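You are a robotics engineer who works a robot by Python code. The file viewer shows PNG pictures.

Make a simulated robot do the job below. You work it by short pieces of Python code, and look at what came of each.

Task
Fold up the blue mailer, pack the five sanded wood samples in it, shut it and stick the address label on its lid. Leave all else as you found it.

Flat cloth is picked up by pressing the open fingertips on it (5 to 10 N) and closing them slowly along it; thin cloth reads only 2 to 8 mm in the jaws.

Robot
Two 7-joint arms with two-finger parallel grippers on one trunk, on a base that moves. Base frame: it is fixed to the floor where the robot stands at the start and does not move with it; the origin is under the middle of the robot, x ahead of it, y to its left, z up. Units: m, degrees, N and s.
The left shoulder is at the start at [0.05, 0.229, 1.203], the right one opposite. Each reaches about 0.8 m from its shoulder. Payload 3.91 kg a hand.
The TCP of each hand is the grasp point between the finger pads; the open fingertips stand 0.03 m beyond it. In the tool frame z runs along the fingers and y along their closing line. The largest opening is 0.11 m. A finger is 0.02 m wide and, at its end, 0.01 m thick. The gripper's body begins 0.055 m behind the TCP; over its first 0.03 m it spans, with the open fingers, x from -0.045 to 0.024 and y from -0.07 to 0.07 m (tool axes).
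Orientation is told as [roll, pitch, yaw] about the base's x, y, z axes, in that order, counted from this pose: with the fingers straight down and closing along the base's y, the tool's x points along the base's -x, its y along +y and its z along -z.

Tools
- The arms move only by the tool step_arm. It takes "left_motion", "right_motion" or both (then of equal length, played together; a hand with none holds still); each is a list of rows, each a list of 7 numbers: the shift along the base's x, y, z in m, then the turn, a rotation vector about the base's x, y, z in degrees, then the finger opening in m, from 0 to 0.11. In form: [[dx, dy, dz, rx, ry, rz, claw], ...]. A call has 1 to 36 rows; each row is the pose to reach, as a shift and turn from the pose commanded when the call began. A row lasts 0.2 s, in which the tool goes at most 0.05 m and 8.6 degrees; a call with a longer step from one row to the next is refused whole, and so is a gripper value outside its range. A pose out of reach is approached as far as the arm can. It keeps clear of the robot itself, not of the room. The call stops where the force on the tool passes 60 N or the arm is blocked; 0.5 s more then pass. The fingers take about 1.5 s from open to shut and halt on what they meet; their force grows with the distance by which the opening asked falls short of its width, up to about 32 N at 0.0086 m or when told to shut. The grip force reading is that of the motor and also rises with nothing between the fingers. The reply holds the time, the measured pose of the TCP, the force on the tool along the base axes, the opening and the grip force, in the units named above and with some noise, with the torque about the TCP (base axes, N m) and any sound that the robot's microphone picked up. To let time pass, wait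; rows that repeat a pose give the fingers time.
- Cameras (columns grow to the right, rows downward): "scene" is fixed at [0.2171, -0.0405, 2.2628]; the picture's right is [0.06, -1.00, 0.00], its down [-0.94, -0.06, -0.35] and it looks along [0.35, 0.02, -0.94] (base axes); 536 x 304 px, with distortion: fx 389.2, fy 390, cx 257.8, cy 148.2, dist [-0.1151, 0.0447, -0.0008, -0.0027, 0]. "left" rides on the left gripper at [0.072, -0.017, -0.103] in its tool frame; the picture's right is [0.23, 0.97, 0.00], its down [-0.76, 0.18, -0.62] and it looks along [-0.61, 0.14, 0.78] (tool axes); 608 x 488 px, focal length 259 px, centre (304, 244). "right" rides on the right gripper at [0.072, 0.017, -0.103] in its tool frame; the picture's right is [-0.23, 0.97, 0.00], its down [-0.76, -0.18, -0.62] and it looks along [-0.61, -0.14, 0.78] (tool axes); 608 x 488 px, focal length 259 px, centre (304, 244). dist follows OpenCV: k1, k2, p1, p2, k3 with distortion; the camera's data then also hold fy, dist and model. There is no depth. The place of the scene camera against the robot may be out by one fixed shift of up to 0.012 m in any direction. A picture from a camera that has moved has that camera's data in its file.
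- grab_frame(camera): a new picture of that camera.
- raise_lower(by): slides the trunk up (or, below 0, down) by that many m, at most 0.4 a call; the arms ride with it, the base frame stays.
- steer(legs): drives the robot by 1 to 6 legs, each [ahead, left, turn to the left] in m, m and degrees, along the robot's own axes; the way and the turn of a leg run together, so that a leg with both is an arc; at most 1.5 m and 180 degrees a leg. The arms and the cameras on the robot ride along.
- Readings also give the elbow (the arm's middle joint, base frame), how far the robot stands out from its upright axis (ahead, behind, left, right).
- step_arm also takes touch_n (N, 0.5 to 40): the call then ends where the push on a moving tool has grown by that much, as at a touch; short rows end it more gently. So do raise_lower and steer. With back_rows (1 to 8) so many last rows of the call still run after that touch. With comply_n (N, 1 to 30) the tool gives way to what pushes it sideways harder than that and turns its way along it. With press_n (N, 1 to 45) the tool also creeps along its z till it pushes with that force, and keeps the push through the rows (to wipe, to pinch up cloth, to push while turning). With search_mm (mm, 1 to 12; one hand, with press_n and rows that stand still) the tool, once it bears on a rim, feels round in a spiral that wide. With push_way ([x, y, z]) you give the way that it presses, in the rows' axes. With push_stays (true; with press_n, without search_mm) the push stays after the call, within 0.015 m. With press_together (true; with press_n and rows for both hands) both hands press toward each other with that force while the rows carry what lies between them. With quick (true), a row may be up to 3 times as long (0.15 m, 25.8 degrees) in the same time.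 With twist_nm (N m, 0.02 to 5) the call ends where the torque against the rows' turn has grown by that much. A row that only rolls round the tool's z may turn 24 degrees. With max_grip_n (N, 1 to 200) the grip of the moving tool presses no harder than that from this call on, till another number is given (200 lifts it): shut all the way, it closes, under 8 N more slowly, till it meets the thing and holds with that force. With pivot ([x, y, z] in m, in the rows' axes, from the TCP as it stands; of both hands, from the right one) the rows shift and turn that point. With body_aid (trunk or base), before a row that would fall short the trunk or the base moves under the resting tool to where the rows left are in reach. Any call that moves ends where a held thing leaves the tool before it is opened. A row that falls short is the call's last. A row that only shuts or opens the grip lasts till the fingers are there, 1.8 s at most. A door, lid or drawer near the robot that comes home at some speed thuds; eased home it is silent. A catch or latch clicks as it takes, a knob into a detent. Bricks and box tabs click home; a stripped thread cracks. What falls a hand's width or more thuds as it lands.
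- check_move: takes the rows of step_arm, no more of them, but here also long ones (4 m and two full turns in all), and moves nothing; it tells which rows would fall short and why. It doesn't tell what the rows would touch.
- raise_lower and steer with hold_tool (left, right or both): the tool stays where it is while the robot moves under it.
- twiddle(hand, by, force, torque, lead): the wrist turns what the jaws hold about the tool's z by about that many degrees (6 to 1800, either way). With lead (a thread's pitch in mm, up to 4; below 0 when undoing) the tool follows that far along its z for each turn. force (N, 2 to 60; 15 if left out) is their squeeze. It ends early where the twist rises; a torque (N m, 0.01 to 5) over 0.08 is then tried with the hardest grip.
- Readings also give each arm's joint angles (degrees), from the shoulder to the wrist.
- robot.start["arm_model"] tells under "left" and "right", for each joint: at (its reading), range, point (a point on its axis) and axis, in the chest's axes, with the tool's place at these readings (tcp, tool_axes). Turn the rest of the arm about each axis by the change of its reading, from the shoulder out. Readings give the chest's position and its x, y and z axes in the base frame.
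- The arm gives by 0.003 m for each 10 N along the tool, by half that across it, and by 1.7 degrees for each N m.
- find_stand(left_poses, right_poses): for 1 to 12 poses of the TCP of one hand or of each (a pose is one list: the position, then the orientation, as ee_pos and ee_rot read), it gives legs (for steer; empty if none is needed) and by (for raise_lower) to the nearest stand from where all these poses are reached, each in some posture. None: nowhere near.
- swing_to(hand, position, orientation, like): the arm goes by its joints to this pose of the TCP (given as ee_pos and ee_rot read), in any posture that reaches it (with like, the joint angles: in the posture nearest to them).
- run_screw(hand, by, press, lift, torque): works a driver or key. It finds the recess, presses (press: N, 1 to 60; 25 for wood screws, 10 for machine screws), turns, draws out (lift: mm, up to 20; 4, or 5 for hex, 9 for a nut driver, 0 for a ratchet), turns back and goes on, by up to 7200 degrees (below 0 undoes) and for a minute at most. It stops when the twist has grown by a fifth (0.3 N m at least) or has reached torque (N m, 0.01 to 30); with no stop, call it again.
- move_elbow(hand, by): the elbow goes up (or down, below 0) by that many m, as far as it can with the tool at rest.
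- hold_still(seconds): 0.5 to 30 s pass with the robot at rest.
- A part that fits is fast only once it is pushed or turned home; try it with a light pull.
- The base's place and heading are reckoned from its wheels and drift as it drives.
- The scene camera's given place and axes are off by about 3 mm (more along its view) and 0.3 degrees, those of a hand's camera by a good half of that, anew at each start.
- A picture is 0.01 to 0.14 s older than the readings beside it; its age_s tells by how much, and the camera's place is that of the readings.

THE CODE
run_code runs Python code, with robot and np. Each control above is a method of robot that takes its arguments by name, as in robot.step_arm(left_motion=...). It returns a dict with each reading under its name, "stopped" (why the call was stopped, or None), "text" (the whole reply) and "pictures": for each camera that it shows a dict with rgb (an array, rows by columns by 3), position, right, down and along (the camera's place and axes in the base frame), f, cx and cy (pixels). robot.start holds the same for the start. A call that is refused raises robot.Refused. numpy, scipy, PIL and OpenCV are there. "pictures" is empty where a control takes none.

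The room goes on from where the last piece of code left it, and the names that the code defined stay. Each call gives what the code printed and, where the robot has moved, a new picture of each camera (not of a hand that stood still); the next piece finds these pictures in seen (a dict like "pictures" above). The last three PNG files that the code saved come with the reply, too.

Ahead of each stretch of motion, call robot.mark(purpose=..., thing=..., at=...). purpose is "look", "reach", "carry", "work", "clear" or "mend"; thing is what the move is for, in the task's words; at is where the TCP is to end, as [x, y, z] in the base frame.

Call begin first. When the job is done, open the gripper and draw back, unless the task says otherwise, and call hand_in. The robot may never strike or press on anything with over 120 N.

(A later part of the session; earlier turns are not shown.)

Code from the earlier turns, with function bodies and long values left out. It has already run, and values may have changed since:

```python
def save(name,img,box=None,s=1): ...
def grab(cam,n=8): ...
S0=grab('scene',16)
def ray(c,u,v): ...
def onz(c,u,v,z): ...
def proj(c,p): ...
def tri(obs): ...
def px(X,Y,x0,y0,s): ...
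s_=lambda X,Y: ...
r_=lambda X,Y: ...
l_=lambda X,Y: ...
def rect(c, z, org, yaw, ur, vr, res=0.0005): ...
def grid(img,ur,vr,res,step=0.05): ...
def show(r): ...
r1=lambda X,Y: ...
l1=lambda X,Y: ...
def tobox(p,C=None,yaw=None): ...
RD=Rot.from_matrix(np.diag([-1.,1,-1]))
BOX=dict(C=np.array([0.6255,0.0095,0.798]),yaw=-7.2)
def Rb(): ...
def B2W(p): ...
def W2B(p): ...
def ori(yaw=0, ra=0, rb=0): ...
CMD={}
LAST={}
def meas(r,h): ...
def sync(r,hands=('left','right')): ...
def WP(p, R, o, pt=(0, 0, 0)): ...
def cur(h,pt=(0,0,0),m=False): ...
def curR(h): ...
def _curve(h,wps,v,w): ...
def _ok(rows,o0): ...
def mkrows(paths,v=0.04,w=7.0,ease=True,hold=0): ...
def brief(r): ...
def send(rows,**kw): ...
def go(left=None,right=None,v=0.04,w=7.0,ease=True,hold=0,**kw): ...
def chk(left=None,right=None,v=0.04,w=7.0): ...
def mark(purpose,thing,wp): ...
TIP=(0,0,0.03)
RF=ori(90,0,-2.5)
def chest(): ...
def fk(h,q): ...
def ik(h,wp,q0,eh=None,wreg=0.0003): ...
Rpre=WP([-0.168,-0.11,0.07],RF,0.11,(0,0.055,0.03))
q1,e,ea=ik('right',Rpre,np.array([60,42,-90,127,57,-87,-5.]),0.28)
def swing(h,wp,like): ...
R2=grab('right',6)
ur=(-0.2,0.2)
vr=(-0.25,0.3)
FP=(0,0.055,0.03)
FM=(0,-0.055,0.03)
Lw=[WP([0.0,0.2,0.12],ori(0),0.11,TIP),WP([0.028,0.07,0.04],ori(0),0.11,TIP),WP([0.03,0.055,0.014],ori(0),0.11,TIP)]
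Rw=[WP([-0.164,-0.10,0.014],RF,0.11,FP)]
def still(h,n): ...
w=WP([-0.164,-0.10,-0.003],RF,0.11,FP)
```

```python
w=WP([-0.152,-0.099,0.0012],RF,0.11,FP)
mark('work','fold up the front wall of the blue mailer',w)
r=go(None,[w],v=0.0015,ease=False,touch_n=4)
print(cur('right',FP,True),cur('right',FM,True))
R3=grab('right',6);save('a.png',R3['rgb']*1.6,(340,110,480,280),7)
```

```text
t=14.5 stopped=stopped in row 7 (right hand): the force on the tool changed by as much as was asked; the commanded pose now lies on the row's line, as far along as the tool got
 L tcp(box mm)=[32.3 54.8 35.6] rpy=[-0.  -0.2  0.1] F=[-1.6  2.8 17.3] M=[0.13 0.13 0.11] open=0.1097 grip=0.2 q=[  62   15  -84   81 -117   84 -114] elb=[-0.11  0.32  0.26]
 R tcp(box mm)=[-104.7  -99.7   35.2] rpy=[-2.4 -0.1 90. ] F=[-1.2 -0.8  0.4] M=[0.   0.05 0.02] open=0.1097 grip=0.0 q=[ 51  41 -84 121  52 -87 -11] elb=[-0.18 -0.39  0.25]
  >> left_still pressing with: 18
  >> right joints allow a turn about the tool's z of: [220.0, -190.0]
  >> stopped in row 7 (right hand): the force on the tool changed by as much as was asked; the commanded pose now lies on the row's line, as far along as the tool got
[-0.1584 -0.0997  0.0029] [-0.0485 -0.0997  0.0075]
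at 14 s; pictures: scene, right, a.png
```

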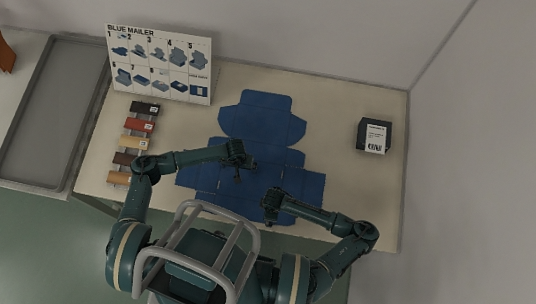

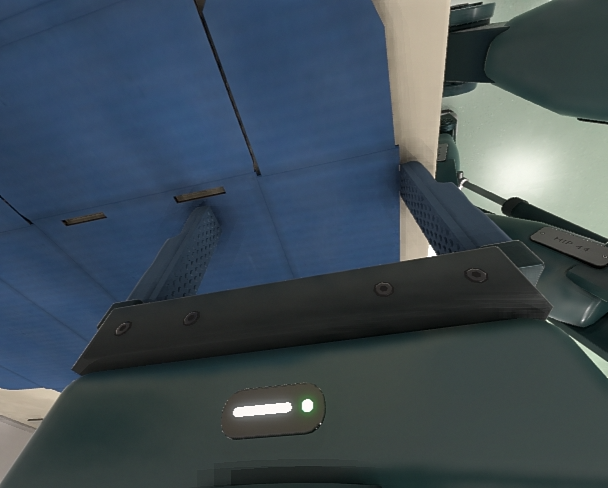

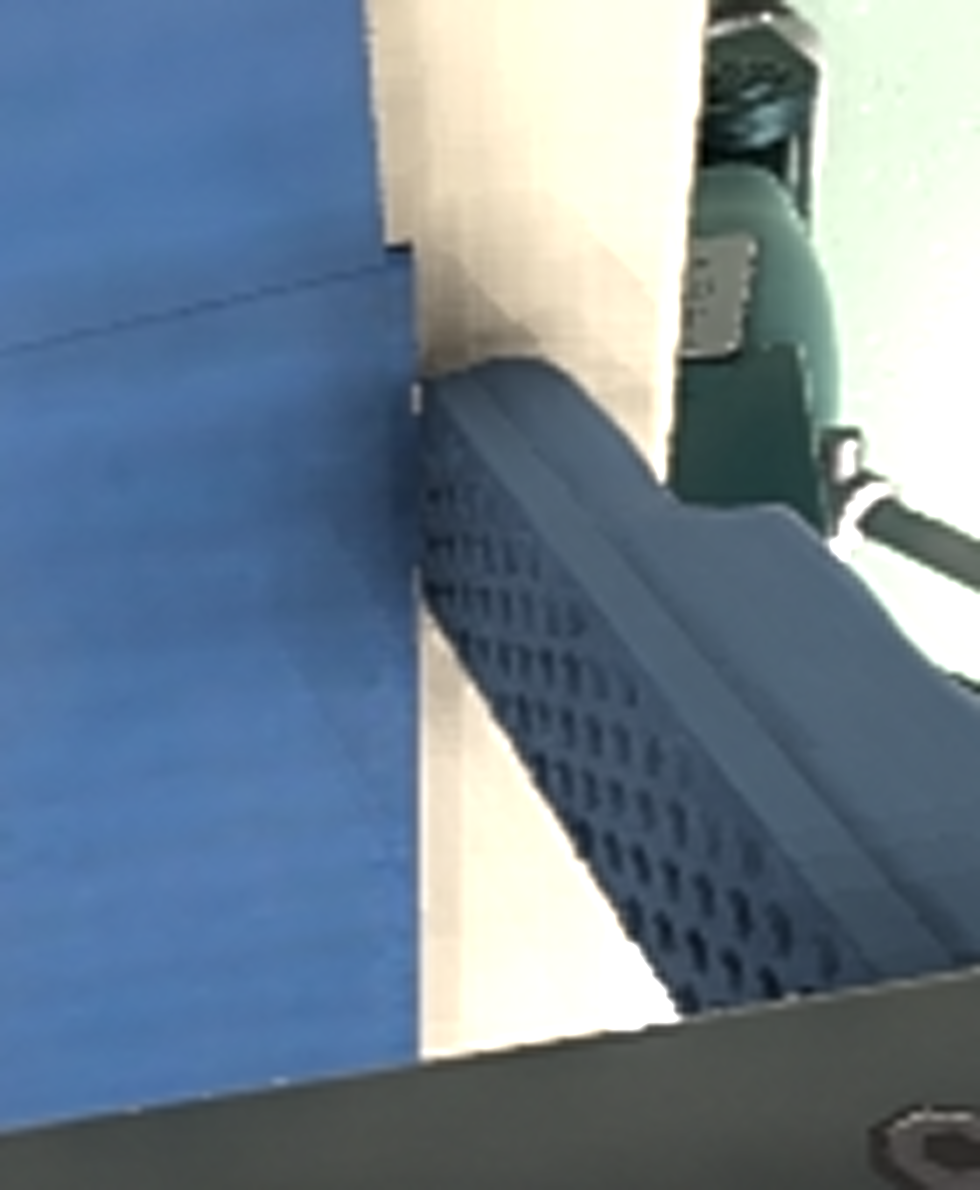

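```python
p=cur('right',FP)
ws=[WP(p+[0,0,-0.0016],RF,0.11,FP),WP(p+[0.003,0,-0.0016],RF,0.11,FP)]
r=go(None,ws,v=0.0016,ease=False,hold=2)
print(cur('right',FP,True),cur('right',FP))
R3=grab('right',6);save('a.png',R3['rgb']*1.6,(340,110,480,280),7)
```

```text
t=15.5 stopped=None
 L tcp(box mm)=[32.3 54.8 35.6] rpy=[-0.  -0.2  0.1] F=[-0.3  1.4 17.4] M=[0.06 0.06 0.1 ] open=0.1097 grip=0.0 q=[  62   15  -84   81 -117   84 -114] elb=[-0.11  0.32  0.26]
 R tcp(box mm)=[-104.  -100.    34.5] rpy=[-2.3  0.  90.2] F=[-4.6 -0.6  2. ] M=[-0.04  0.26  0.04] open=0.1097 grip=0.2 q=[ 51  41 -84 121  52 -87 -11] elb=[-0.18 -0.39  0.25]
  >> left_mean force: [-1.25, 2.75, 17.73]
  >> left_still pressing with: 18
  >> right_mean force: [-4.08, -0.37, 2.2]
  >> right joints allow a turn about the tool's z of: [230.0, -190.0]
[-0.1577 -0.1002  0.0023] [-0.1554 -0.0997  0.0013]
at 16 s; pictures: scene, a.png
```

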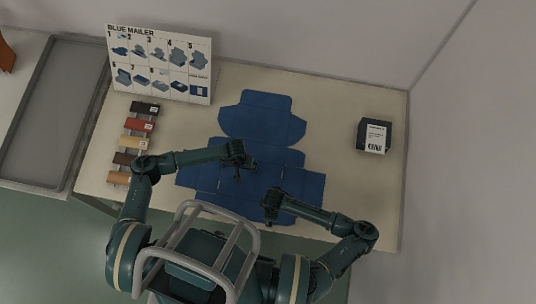

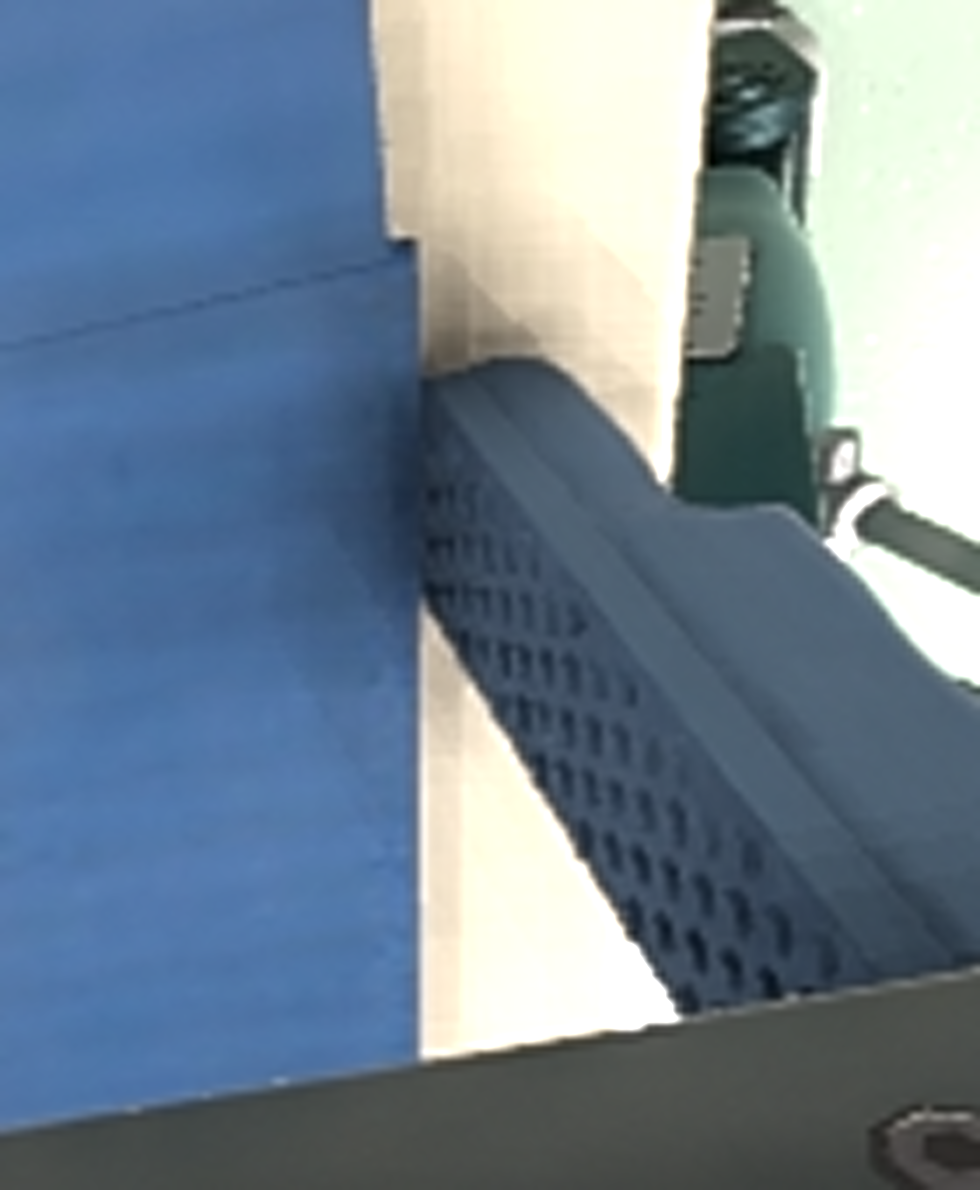

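```python
def arcF(th,R=0.0745,b=-0.0997,h0=0.002,a0=-0.080):
    t=np.radians(th);return np.array([a0-R*np.cos(t),b,h0+R*np.sin(t)])
ws=[WP(arcF(t),RF,0.11,FP) for t in (2,6,12,18,24,30,35)]
mark('work','fold up the front wall of the blue mailer',ws[-1])
r=go(None,ws,v=0.007,hold=0)
print(cur('right',FP,True),cur('right',FP))
```

```text
t=18.2 stopped=None
 L tcp(box mm)=[32.7 54.1 33.9] rpy=[ 0.  -0.2  0.2] F=[-1.   1.3 18. ] M=[0.12 0.09 0.22] open=0.1097 grip=0.0 q=[  62   15  -84   81 -117   84 -114] elb=[-0.11  0.32  0.26]
 R tcp(box mm)=[ -88.3 -100.6   76.5] rpy=[-3.  -0.1 90.1] F=[-0.6 -0.1 -0.1] M=[0.01 0.04 0.03] open=0.1097 grip=0.1 q=[ 55  41 -81 122  58 -91 -12] elb=[-0.17 -0.39  0.27]
  >> left_still pressing with: 18
  >> right joints allow a turn about the tool's z of: [200.0, -170.0]
[-0.1416 -0.1006  0.0437] [-0.141  -0.0997  0.0447]
at 18 s; pictures: scene, right
```

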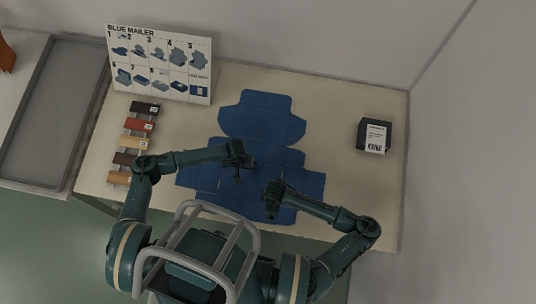

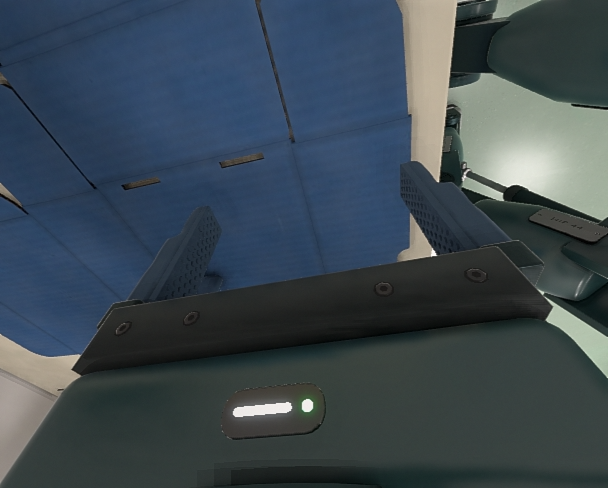

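```python
R4=grab('right',6);L4=grab('left',6);S4=grab('scene',6)
ur=(-0.2,0.2);vr=(-0.25,0.1)
a=grid(rect(R4,BOX['C'][2]+0.003,BOX['C'],BOX['yaw'],ur,vr)*1.5,ur,vr,0.0005)
b=grid(rect(R2,BOX['C'][2]+0.003,BOX['C'],BOX['yaw'],ur,vr)*1.5,ur,vr,0.0005)
save('a.png',np.hstack([a,b]))
save('b.png',L4['rgb']*1.5,None,2)
save('c.png',np.hstack([S4['rgb'][75:240,160:340],S0['rgb'][75:240,160:340]])*1.5,None,4)
```

```text
at 18 s; pictures: a.png, b.png, c.png
```

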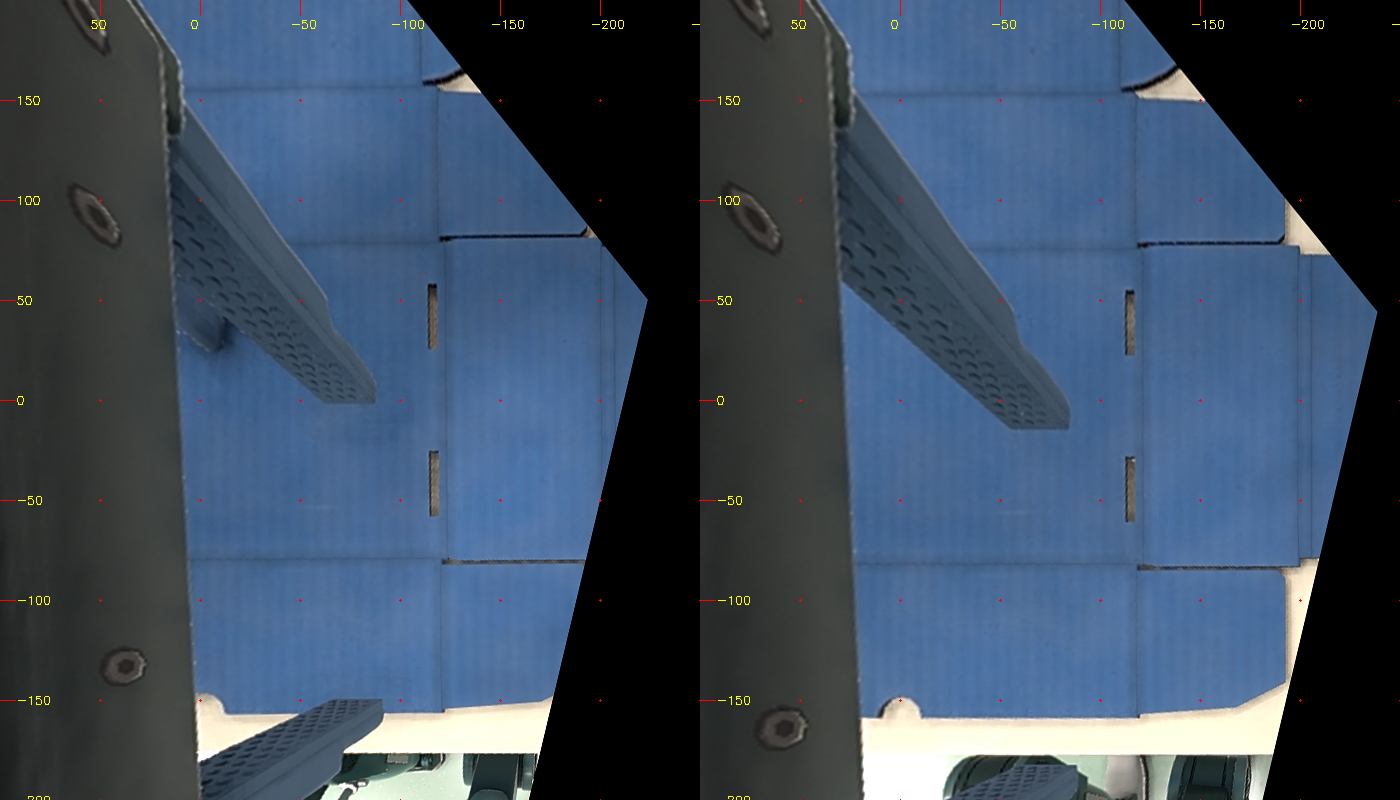

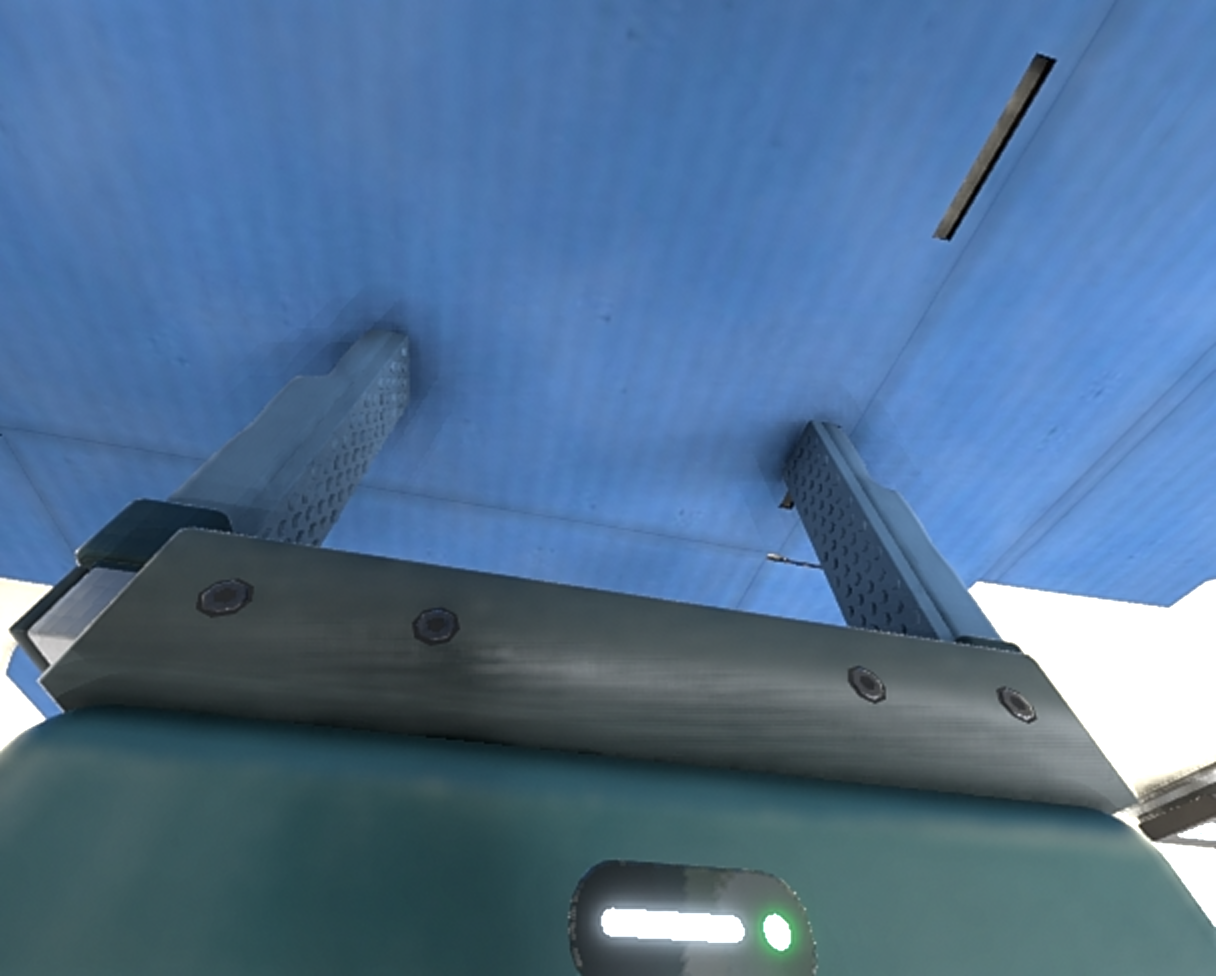

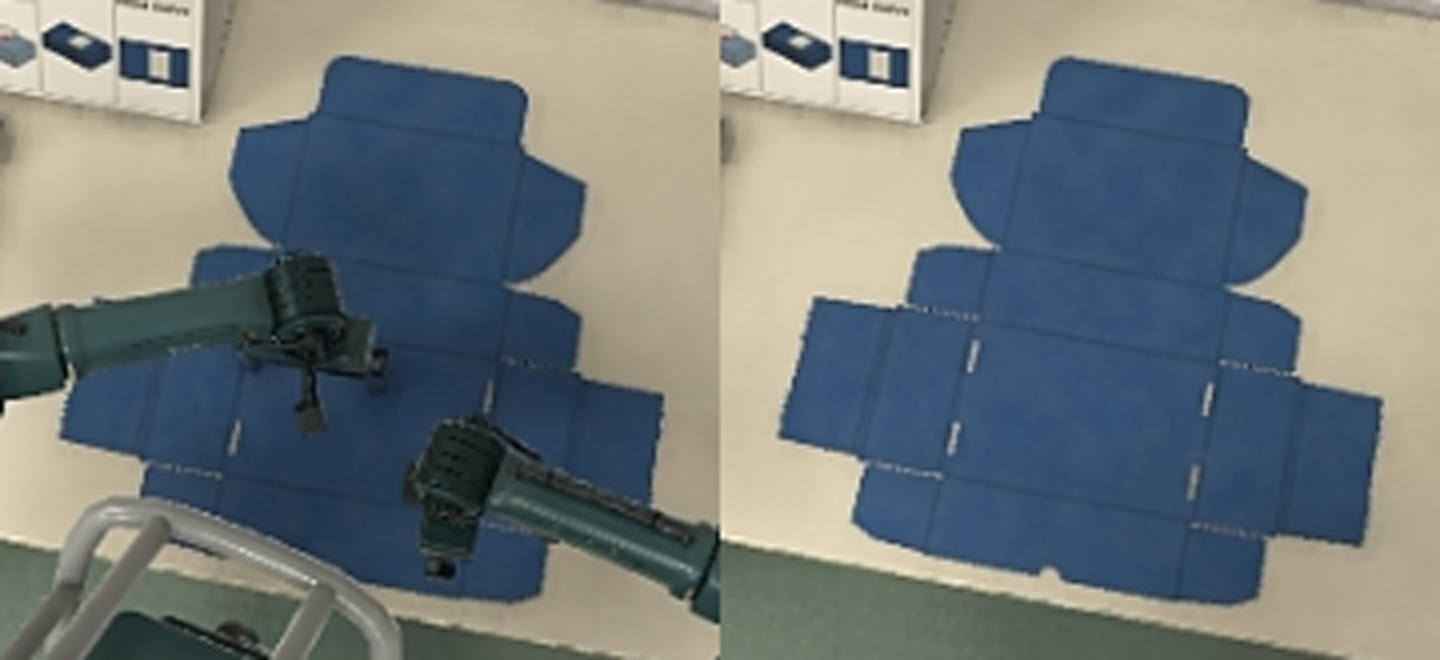

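```python
robot.mark(purpose='mend',thing='front wall of the blue mailer',at=[float(x) for x in WP([-0.162,-0.095,0.0],RF,0.11,FP)[0]])
r=send(still('left',3),press_n=30,push_stays=True)
ws=[WP([-0.160,-0.096,0.02],RF,0.11,FP),WP([-0.163,-0.095,0.006],RF,0.11,FP),WP([-0.162,-0.095,-0.0003],RF,0.11,FP)]
r=go(None,ws,v=0.009,hold=2)
print(cur('right',FP,True),cur('right',FP))
```

```text
t=19.0 stopped=None
 L tcp(box mm)=[32.7 54.1 33.8] rpy=[ 0.  -0.3  0.2] F=[-3.6  4.1 30. ] M=[0.18 0.16 0.2 ] open=0.1097 grip=0.0 q=[  62   15  -84   81 -117   84 -114] elb=[-0.11  0.32  0.26]
 R tcp(box mm)=[-88.1 -99.8  77.9] rpy=[-3.  -0.2 90.1] F=[ 0.  -0.1 -1.7] M=[-0.01  0.02 -0.03] open=0.1097 grip=0.0 q=[ 55  41 -81 122  58 -91 -12] elb=[-0.17 -0.39  0.27]
  >> left_mean force: [-1.68, 3.24, 25.9]
  >> left_still pressing with: 30
  >> right_mean force: [-0.57, -0.06, 0.03]
  >> left joints allow a turn about the tool's z of: [60.0, -310.0]
t=20.9 stopped=None
 L tcp(box mm)=[32.7 54.1 33.8] rpy=[ 0.  -0.3  0.2] F=[-2.9  3.  29.5] M=[0.18 0.13 0.2 ] open=0.1097 grip=0.1 q=[  62   15  -84   80 -117   84 -114] elb=[-0.11  0.32  0.26]
 R tcp(box mm)=[-108.8  -94.9   33.3] rpy=[-2.1 -0.2 90.1] F=[ 0.  -0.8  7.3] M=[-0.05  0.53  0.02] open=0.1097 grip=0.2 q=[ 50  40 -84 121  52 -87 -10] elb=[-0.18 -0.39  0.25]
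  >> left_mean force: [-2.12, 3.79, 28.91]
  >> left_still pressing with: 30
  >> right_mean force: [-0.23, -0.22, 8.28]
  >> right joints allow a turn about the tool's z of: [230.0, -190.0]
[-0.1626 -0.0949  0.0013] [-0.162  -0.095  -0.0003]
at 21 s; pictures: scene, right
```

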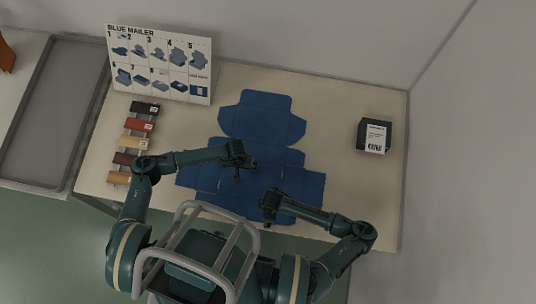

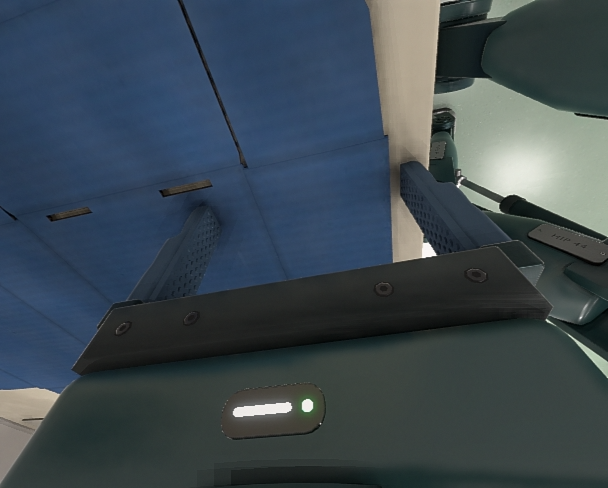

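```python
ws=[WP([-0.1595,-0.095,0.0004],RF,0.11,FP),WP([-0.152,-0.095,0.0004],RF,0.11,FP)]
r=go(None,ws,v=0.003,ease=False,hold=2)
print(cur('right',FP,True),cur('right',FP))
R3=grab('right',6);save('a.png',R3['rgb']*1.6,(340,110,480,280),7)
```

```text
t=22.2 stopped=None
 L tcp(box mm)=[32.7 54.1 33.8] rpy=[ 0.  -0.3  0.2] F=[-2.4  3.8 28. ] M=[0.17 0.17 0.16] open=0.1097 grip=0.0 q=[  62   15  -84   80 -117   84 -114] elb=[-0.11  0.32  0.26]
 R tcp(box mm)=[-103.3  -95.1   34.4] rpy=[-1.6 -0.1 90.4] F=[-6.8 -0.6  5.6] M=[-0.06  0.57  0.05] open=0.1097 grip=0.5 q=[ 50  40 -84 119  53 -87 -12] elb=[-0.18 -0.39  0.25]
  >> left_mean force: [-1.37, 3.3, 28.41]
  >> left_still pressing with: 30
  >> right_mean force: [-7.43, 0.15, 5.45]
  >> right joints allow a turn about the tool's z of: [230.0, -190.0]
[-0.1574 -0.0954  0.0029] [-0.152  -0.095   0.0004]
at 22 s; pictures: scene, right, a.png
```

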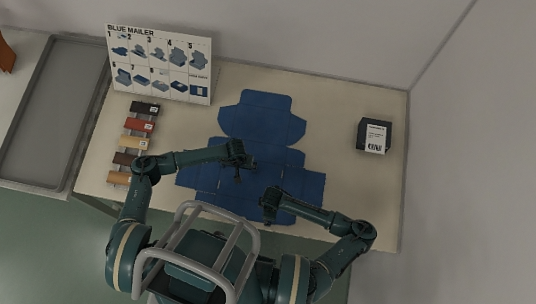

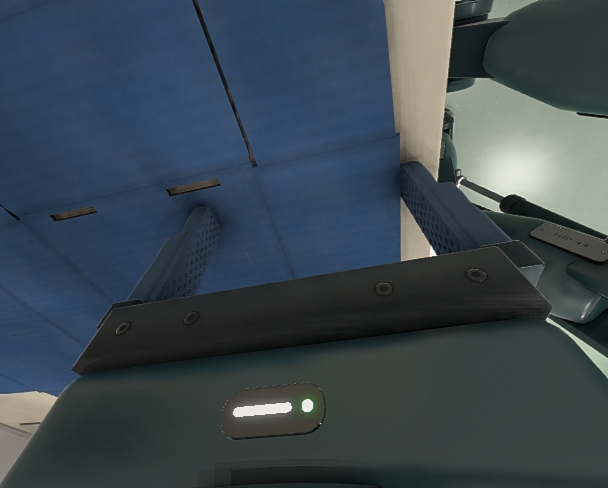

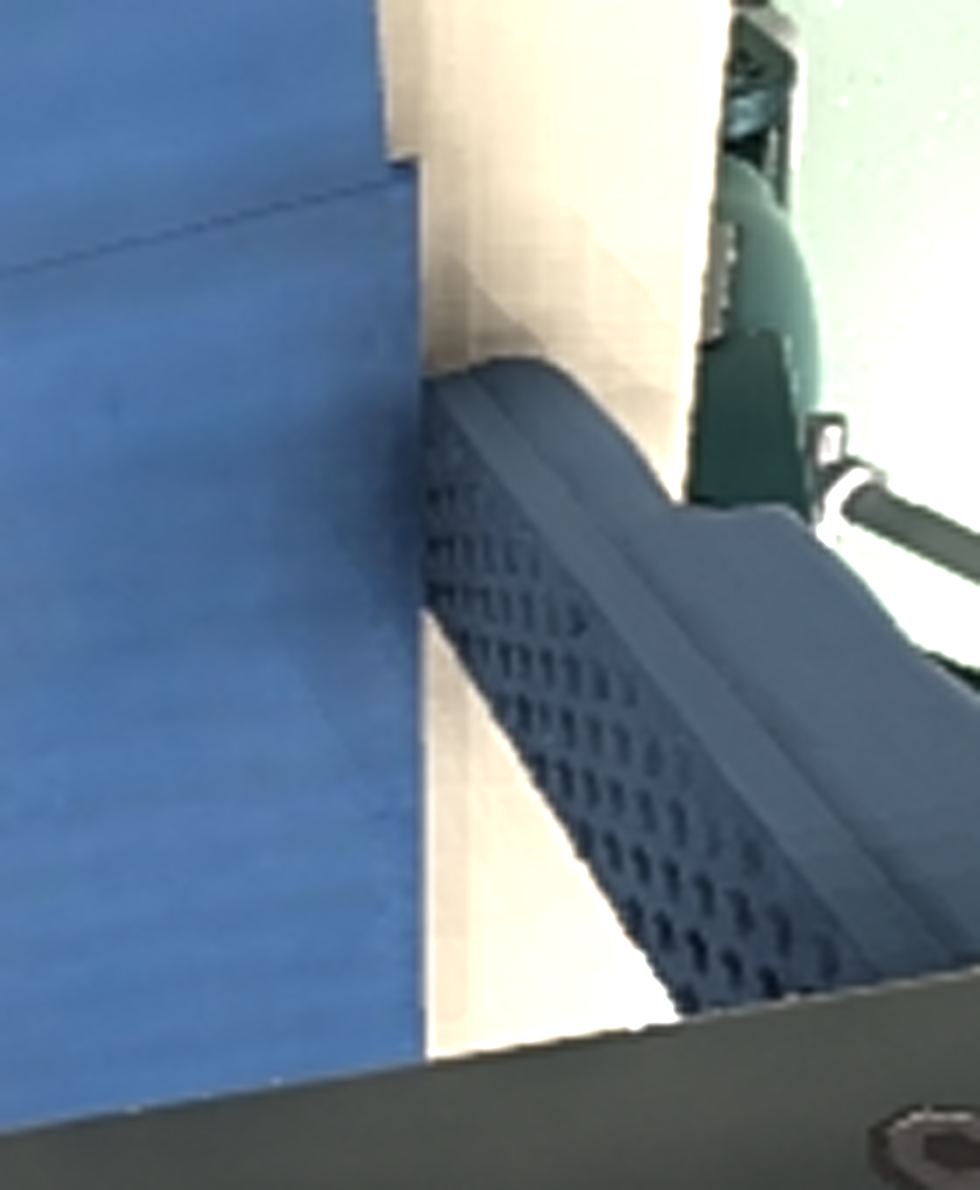

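```python
def rowsof(h,wps):
    p0,R0_,o0=CMD[h]
    return np.array([np.r_[p-p0,np.degrees((R*R0_.inv()).as_rotvec()),o] for p,R,o in wps])
seq=[(6,0.0025,0),(12,0.006,0.0002),(18,0.010,0.0006),(23,0.015,0.0012),(25,0.020,0.0022),(25,0.025,0.0036)]
ws=[WP([-0.152+da,-0.095,h],ori(90,0,-t),0.11,FP) for t,h,da in seq]
rows=rowsof('right',ws)
print(robot.check_move(right_motion=rows.tolist())['text'])
mark('work','fold up the front wall of the blue mailer',ws[-1])
r=send({'right':rows},press_n=6,push_way=Rb().apply([1,0,0]).tolist())
print(cur('right',FP,True))
```

```text
every row is in reach
t=23.9 stopped=None
 L tcp(box mm)=[34.5 54.6 35.8] rpy=[-0.1 -0.5  0.6] F=[ 1.4  3.3 29.5] M=[0.16 0.12 0.32] open=0.1096 grip=0.1 q=[  62   15  -84   80 -117   84 -114] elb=[-0.11  0.32  0.26]
 R tcp(box mm)=[-112.2  -96.7   73. ] rpy=[-24.    0.4  90.4] F=[-9.3 -4.2 -1.7] M=[-0.21  0.38  0.19] open=0.1097 grip=0.2 q=[ 49  43 -89 135  26 -93   0] elb=[-0.2  -0.4   0.25]
  >> left_still pressing with: 30
  >> right joints allow a turn about the tool's z of: [230.0, -220.0]
[-0.1502 -0.0973  0.0232]
at 24 s; pictures: scene, right
```

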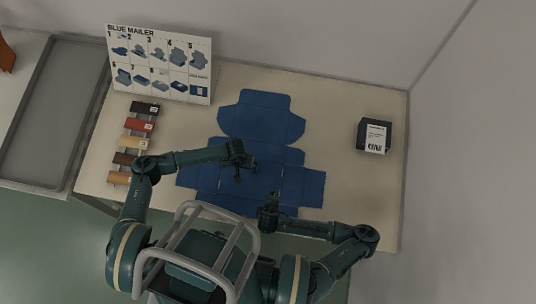

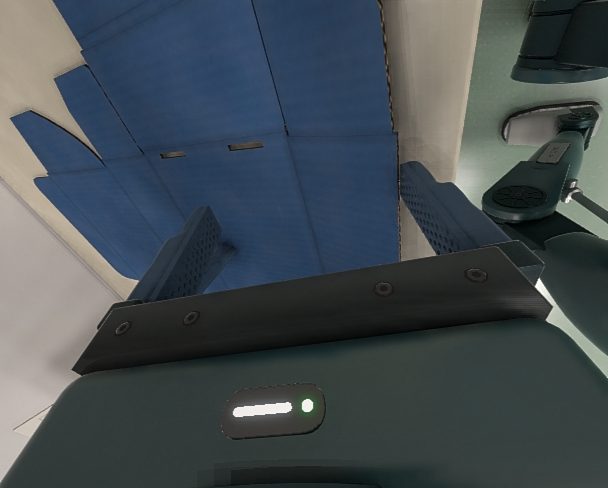

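```python
R5=grab('right',6);save('a.png',R5['rgb']*1.8,(340,110,480,280),7)
S5=grab('scene',6);save('c.png',np.hstack([S5['rgb'][75:240,160:340],S0['rgb'][75:240,160:340]])*1.5,None,4)
ur=(-0.2,0.2);vr=(-0.25,0.1)
save('b.png',grid(rect(R5,BOX['C'][2]+0.004,BOX['C'],BOX['yaw'],ur,vr)*1.5,ur,vr,0.0005))
```

```text
at 24 s; pictures: a.png, c.png, b.png
```

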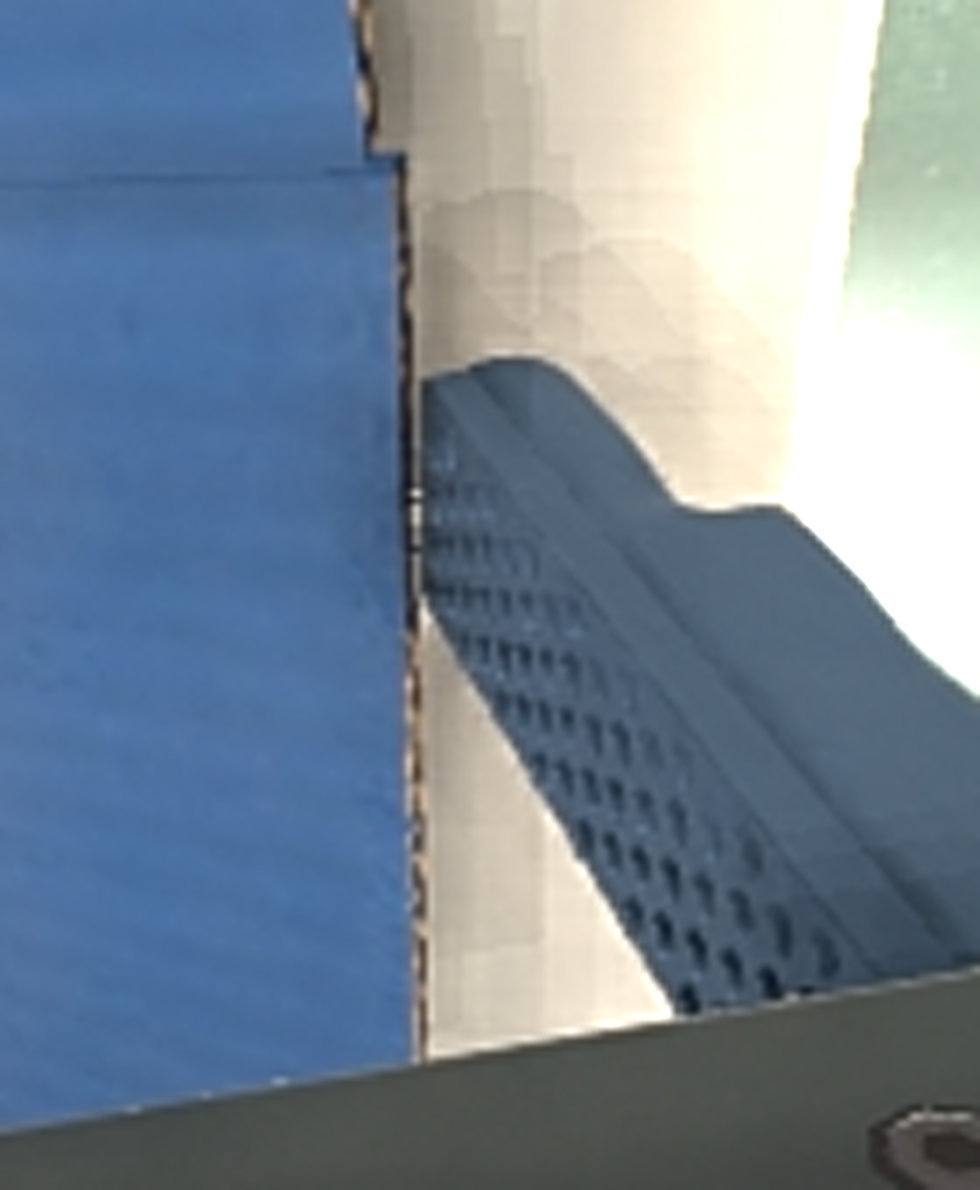

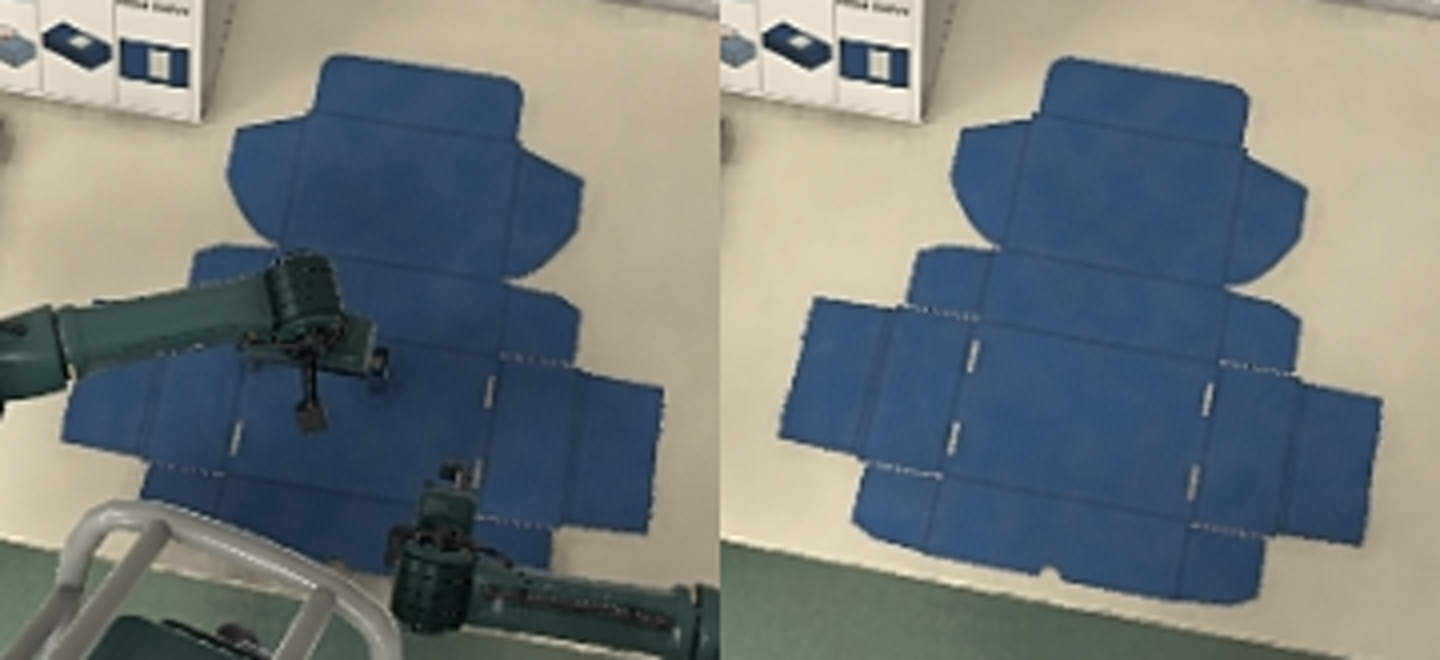

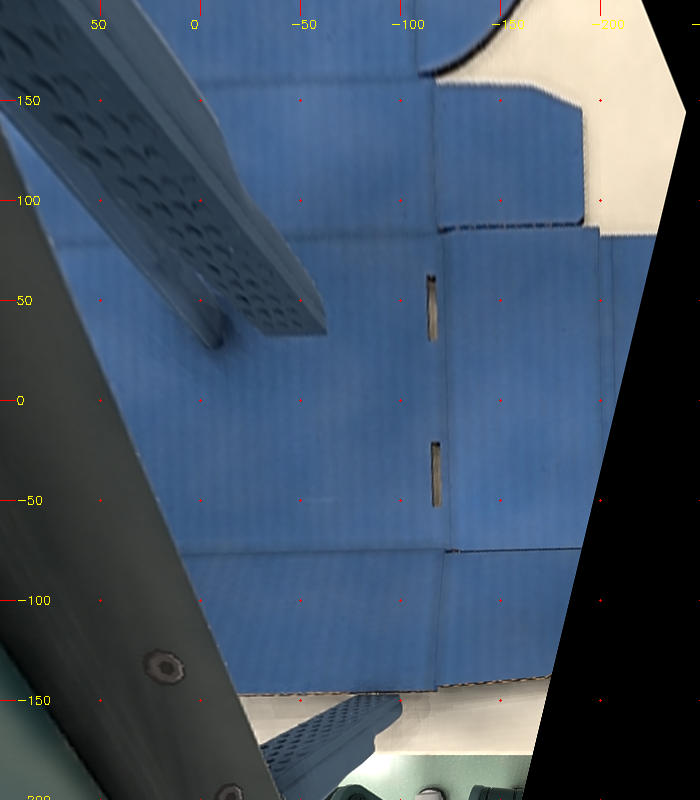

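```python
def arcF(th,R,b=-0.0965,h0=0.002,a0=-0.0745):
    t=np.radians(th);return np.array([a0-R*np.cos(t),b,h0+R*np.sin(t)])
print(cur('right',FP))
RT=ori(90.4,0,-24)
ws=[WP(arcF(t,R),RT,0.11,FP) for t,R in ((24,0.0795),(34,0.079),(44,0.077),(52,0.072),(60,0.067))]
mark('work','fold up the front wall of the blue mailer',ws[-1])
r=go(None,ws,v=0.011)
print(cur('right',FP,True),cur('right',FP))
```

```text
[-0.1502 -0.0973  0.0232]
t=25.7 stopped=None
 L tcp(box mm)=[34.6 54.6 35.8] rpy=[-0.1 -0.5  0.6] F=[-0.1  2.7 29.9] M=[0.22 0.1  0.35] open=0.1096 grip=0.0 q=[  62   15  -84   80 -117   84 -114] elb=[-0.11  0.32  0.26]
 R tcp(box mm)=[-67.7 -93.6 110.5] rpy=[-24.6  -0.2  90.2] F=[-4.1  0.1  0.4] M=[0.01 0.22 0.04] open=0.1097 grip=0.1 q=[ 55  42 -82 132  35 -93  -5] elb=[-0.18 -0.39  0.27]
  >> left_still pressing with: 30
  >> right joints allow a turn about the tool's z of: [240.0, -210.0]
[-0.1052 -0.0936  0.0603] [-0.108  -0.0965  0.06  ]
at 26 s; pictures: scene, right
```

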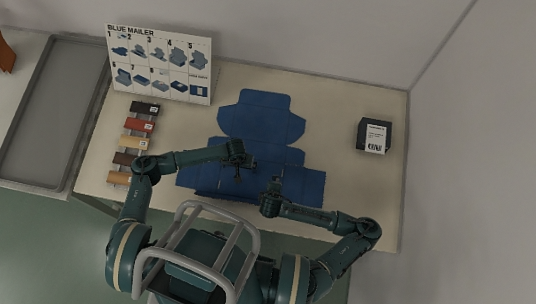

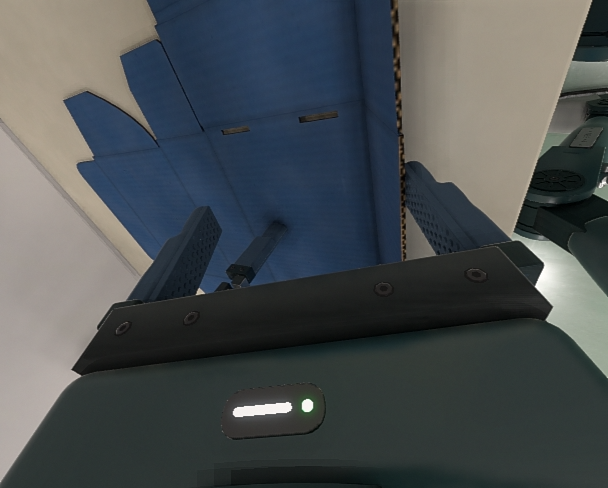

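```python
ws=[WP(arcF(t,R),RT,0.11,FP) for t,R in ((72,0.066),(85,0.066),(100,0.066),(112,0.066),(122,0.066))]
mark('work','fold up the front wall of the blue mailer',ws[-1])
r=go(None,ws,v=0.015,hold=0)
p=cur('right',FP,True);print(p,np.degrees(np.arctan2(p[2]-0.002,-(p[0]+0.0745))))
```

```text
t=27.2 stopped=None
 L tcp(box mm)=[34.6 54.5 35.8] rpy=[-0.1 -0.5  0.6] F=[ 0.9  3.3 30. ] M=[0.2  0.14 0.32] open=0.1096 grip=0.0 q=[  62   15  -84   80 -117   84 -114] elb=[-0.11  0.32  0.26]
 R tcp(box mm)=[  1.9 -95.9 110.1] rpy=[-24.9  -0.2  90. ] F=[-2.8  0.   2. ] M=[0.04 0.18 0.02] open=0.1097 grip=0.0 q=[ 58  40 -79 120  40 -87 -13] elb=[-0.16 -0.38  0.27]
  >> left_still pressing with: 30
  >> right joints allow a turn about the tool's z of: [240.0, -200.0]
[-0.0353 -0.0957  0.0597] 124.16294845562633
at 27 s; pictures: scene, right
```

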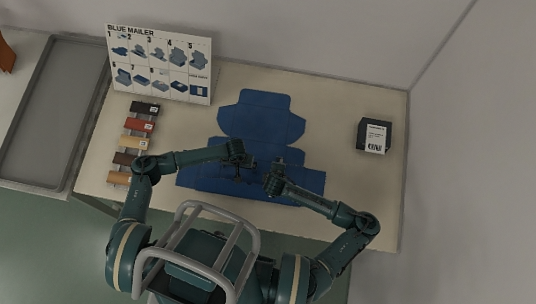

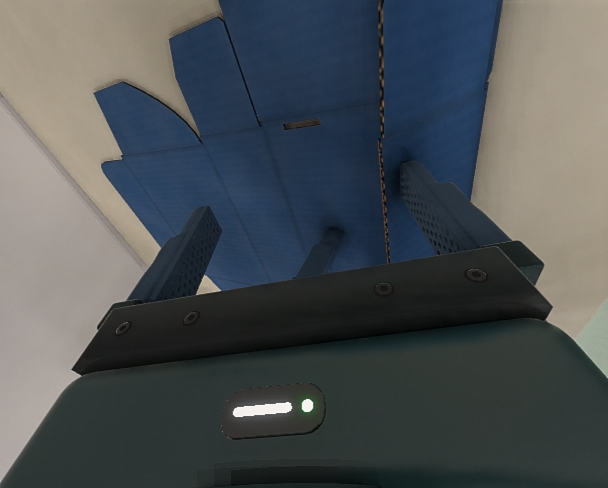

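```python
ws=[WP(arcF(t,R,b),RT,0.11,FP) for t,R,b in ((108,0.066,-0.097),(92,0.066,-0.098),(76,0.066,-0.10))]
mark('clear','front wall of the blue mailer',ws[-1])
r=go(None,ws,v=0.018,hold=0)
p=cur('right',FP,True);print(p,np.degrees(np.arctan2(p[2]-0.002,-(p[0]+0.0745))))
R6=grab('right',6);S6=grab('scene',6);L6=grab('left',6)
save('a.png',R6['rgb']*1.8,None,2);save('b.png',L6['rgb']*1.5,None,2);save('c.png',S6['rgb']*1.6,(160,75,340,240),6)
```

```text
t=28.5 stopped=None
 L tcp(box mm)=[34.6 54.5 35.8] rpy=[-0.1 -0.5  0.6] F=[-0.8  2.8 31.4] M=[0.21 0.15 0.35] open=0.1096 grip=0.0 q=[  62   15  -84   80 -117   84 -114] elb=[-0.11  0.32  0.26]
 R tcp(box mm)=[-48.5 -98.2 117.1] rpy=[-25.3  -0.3  89.9] F=[ 0.3 -0.2  0.4] M=[ 0.02  0.04 -0.01] open=0.1097 grip=0.0 q=[ 56  42 -81 130  37 -92  -7] elb=[-0.17 -0.4   0.27]
  >> left_still pressing with: 30
  >> right joints allow a turn about the tool's z of: [240.0, -210.0]
[-0.0854 -0.0979  0.0665] 80.42879490763943
at 28 s; pictures: scene, right, a.png, b.png, c.png
```

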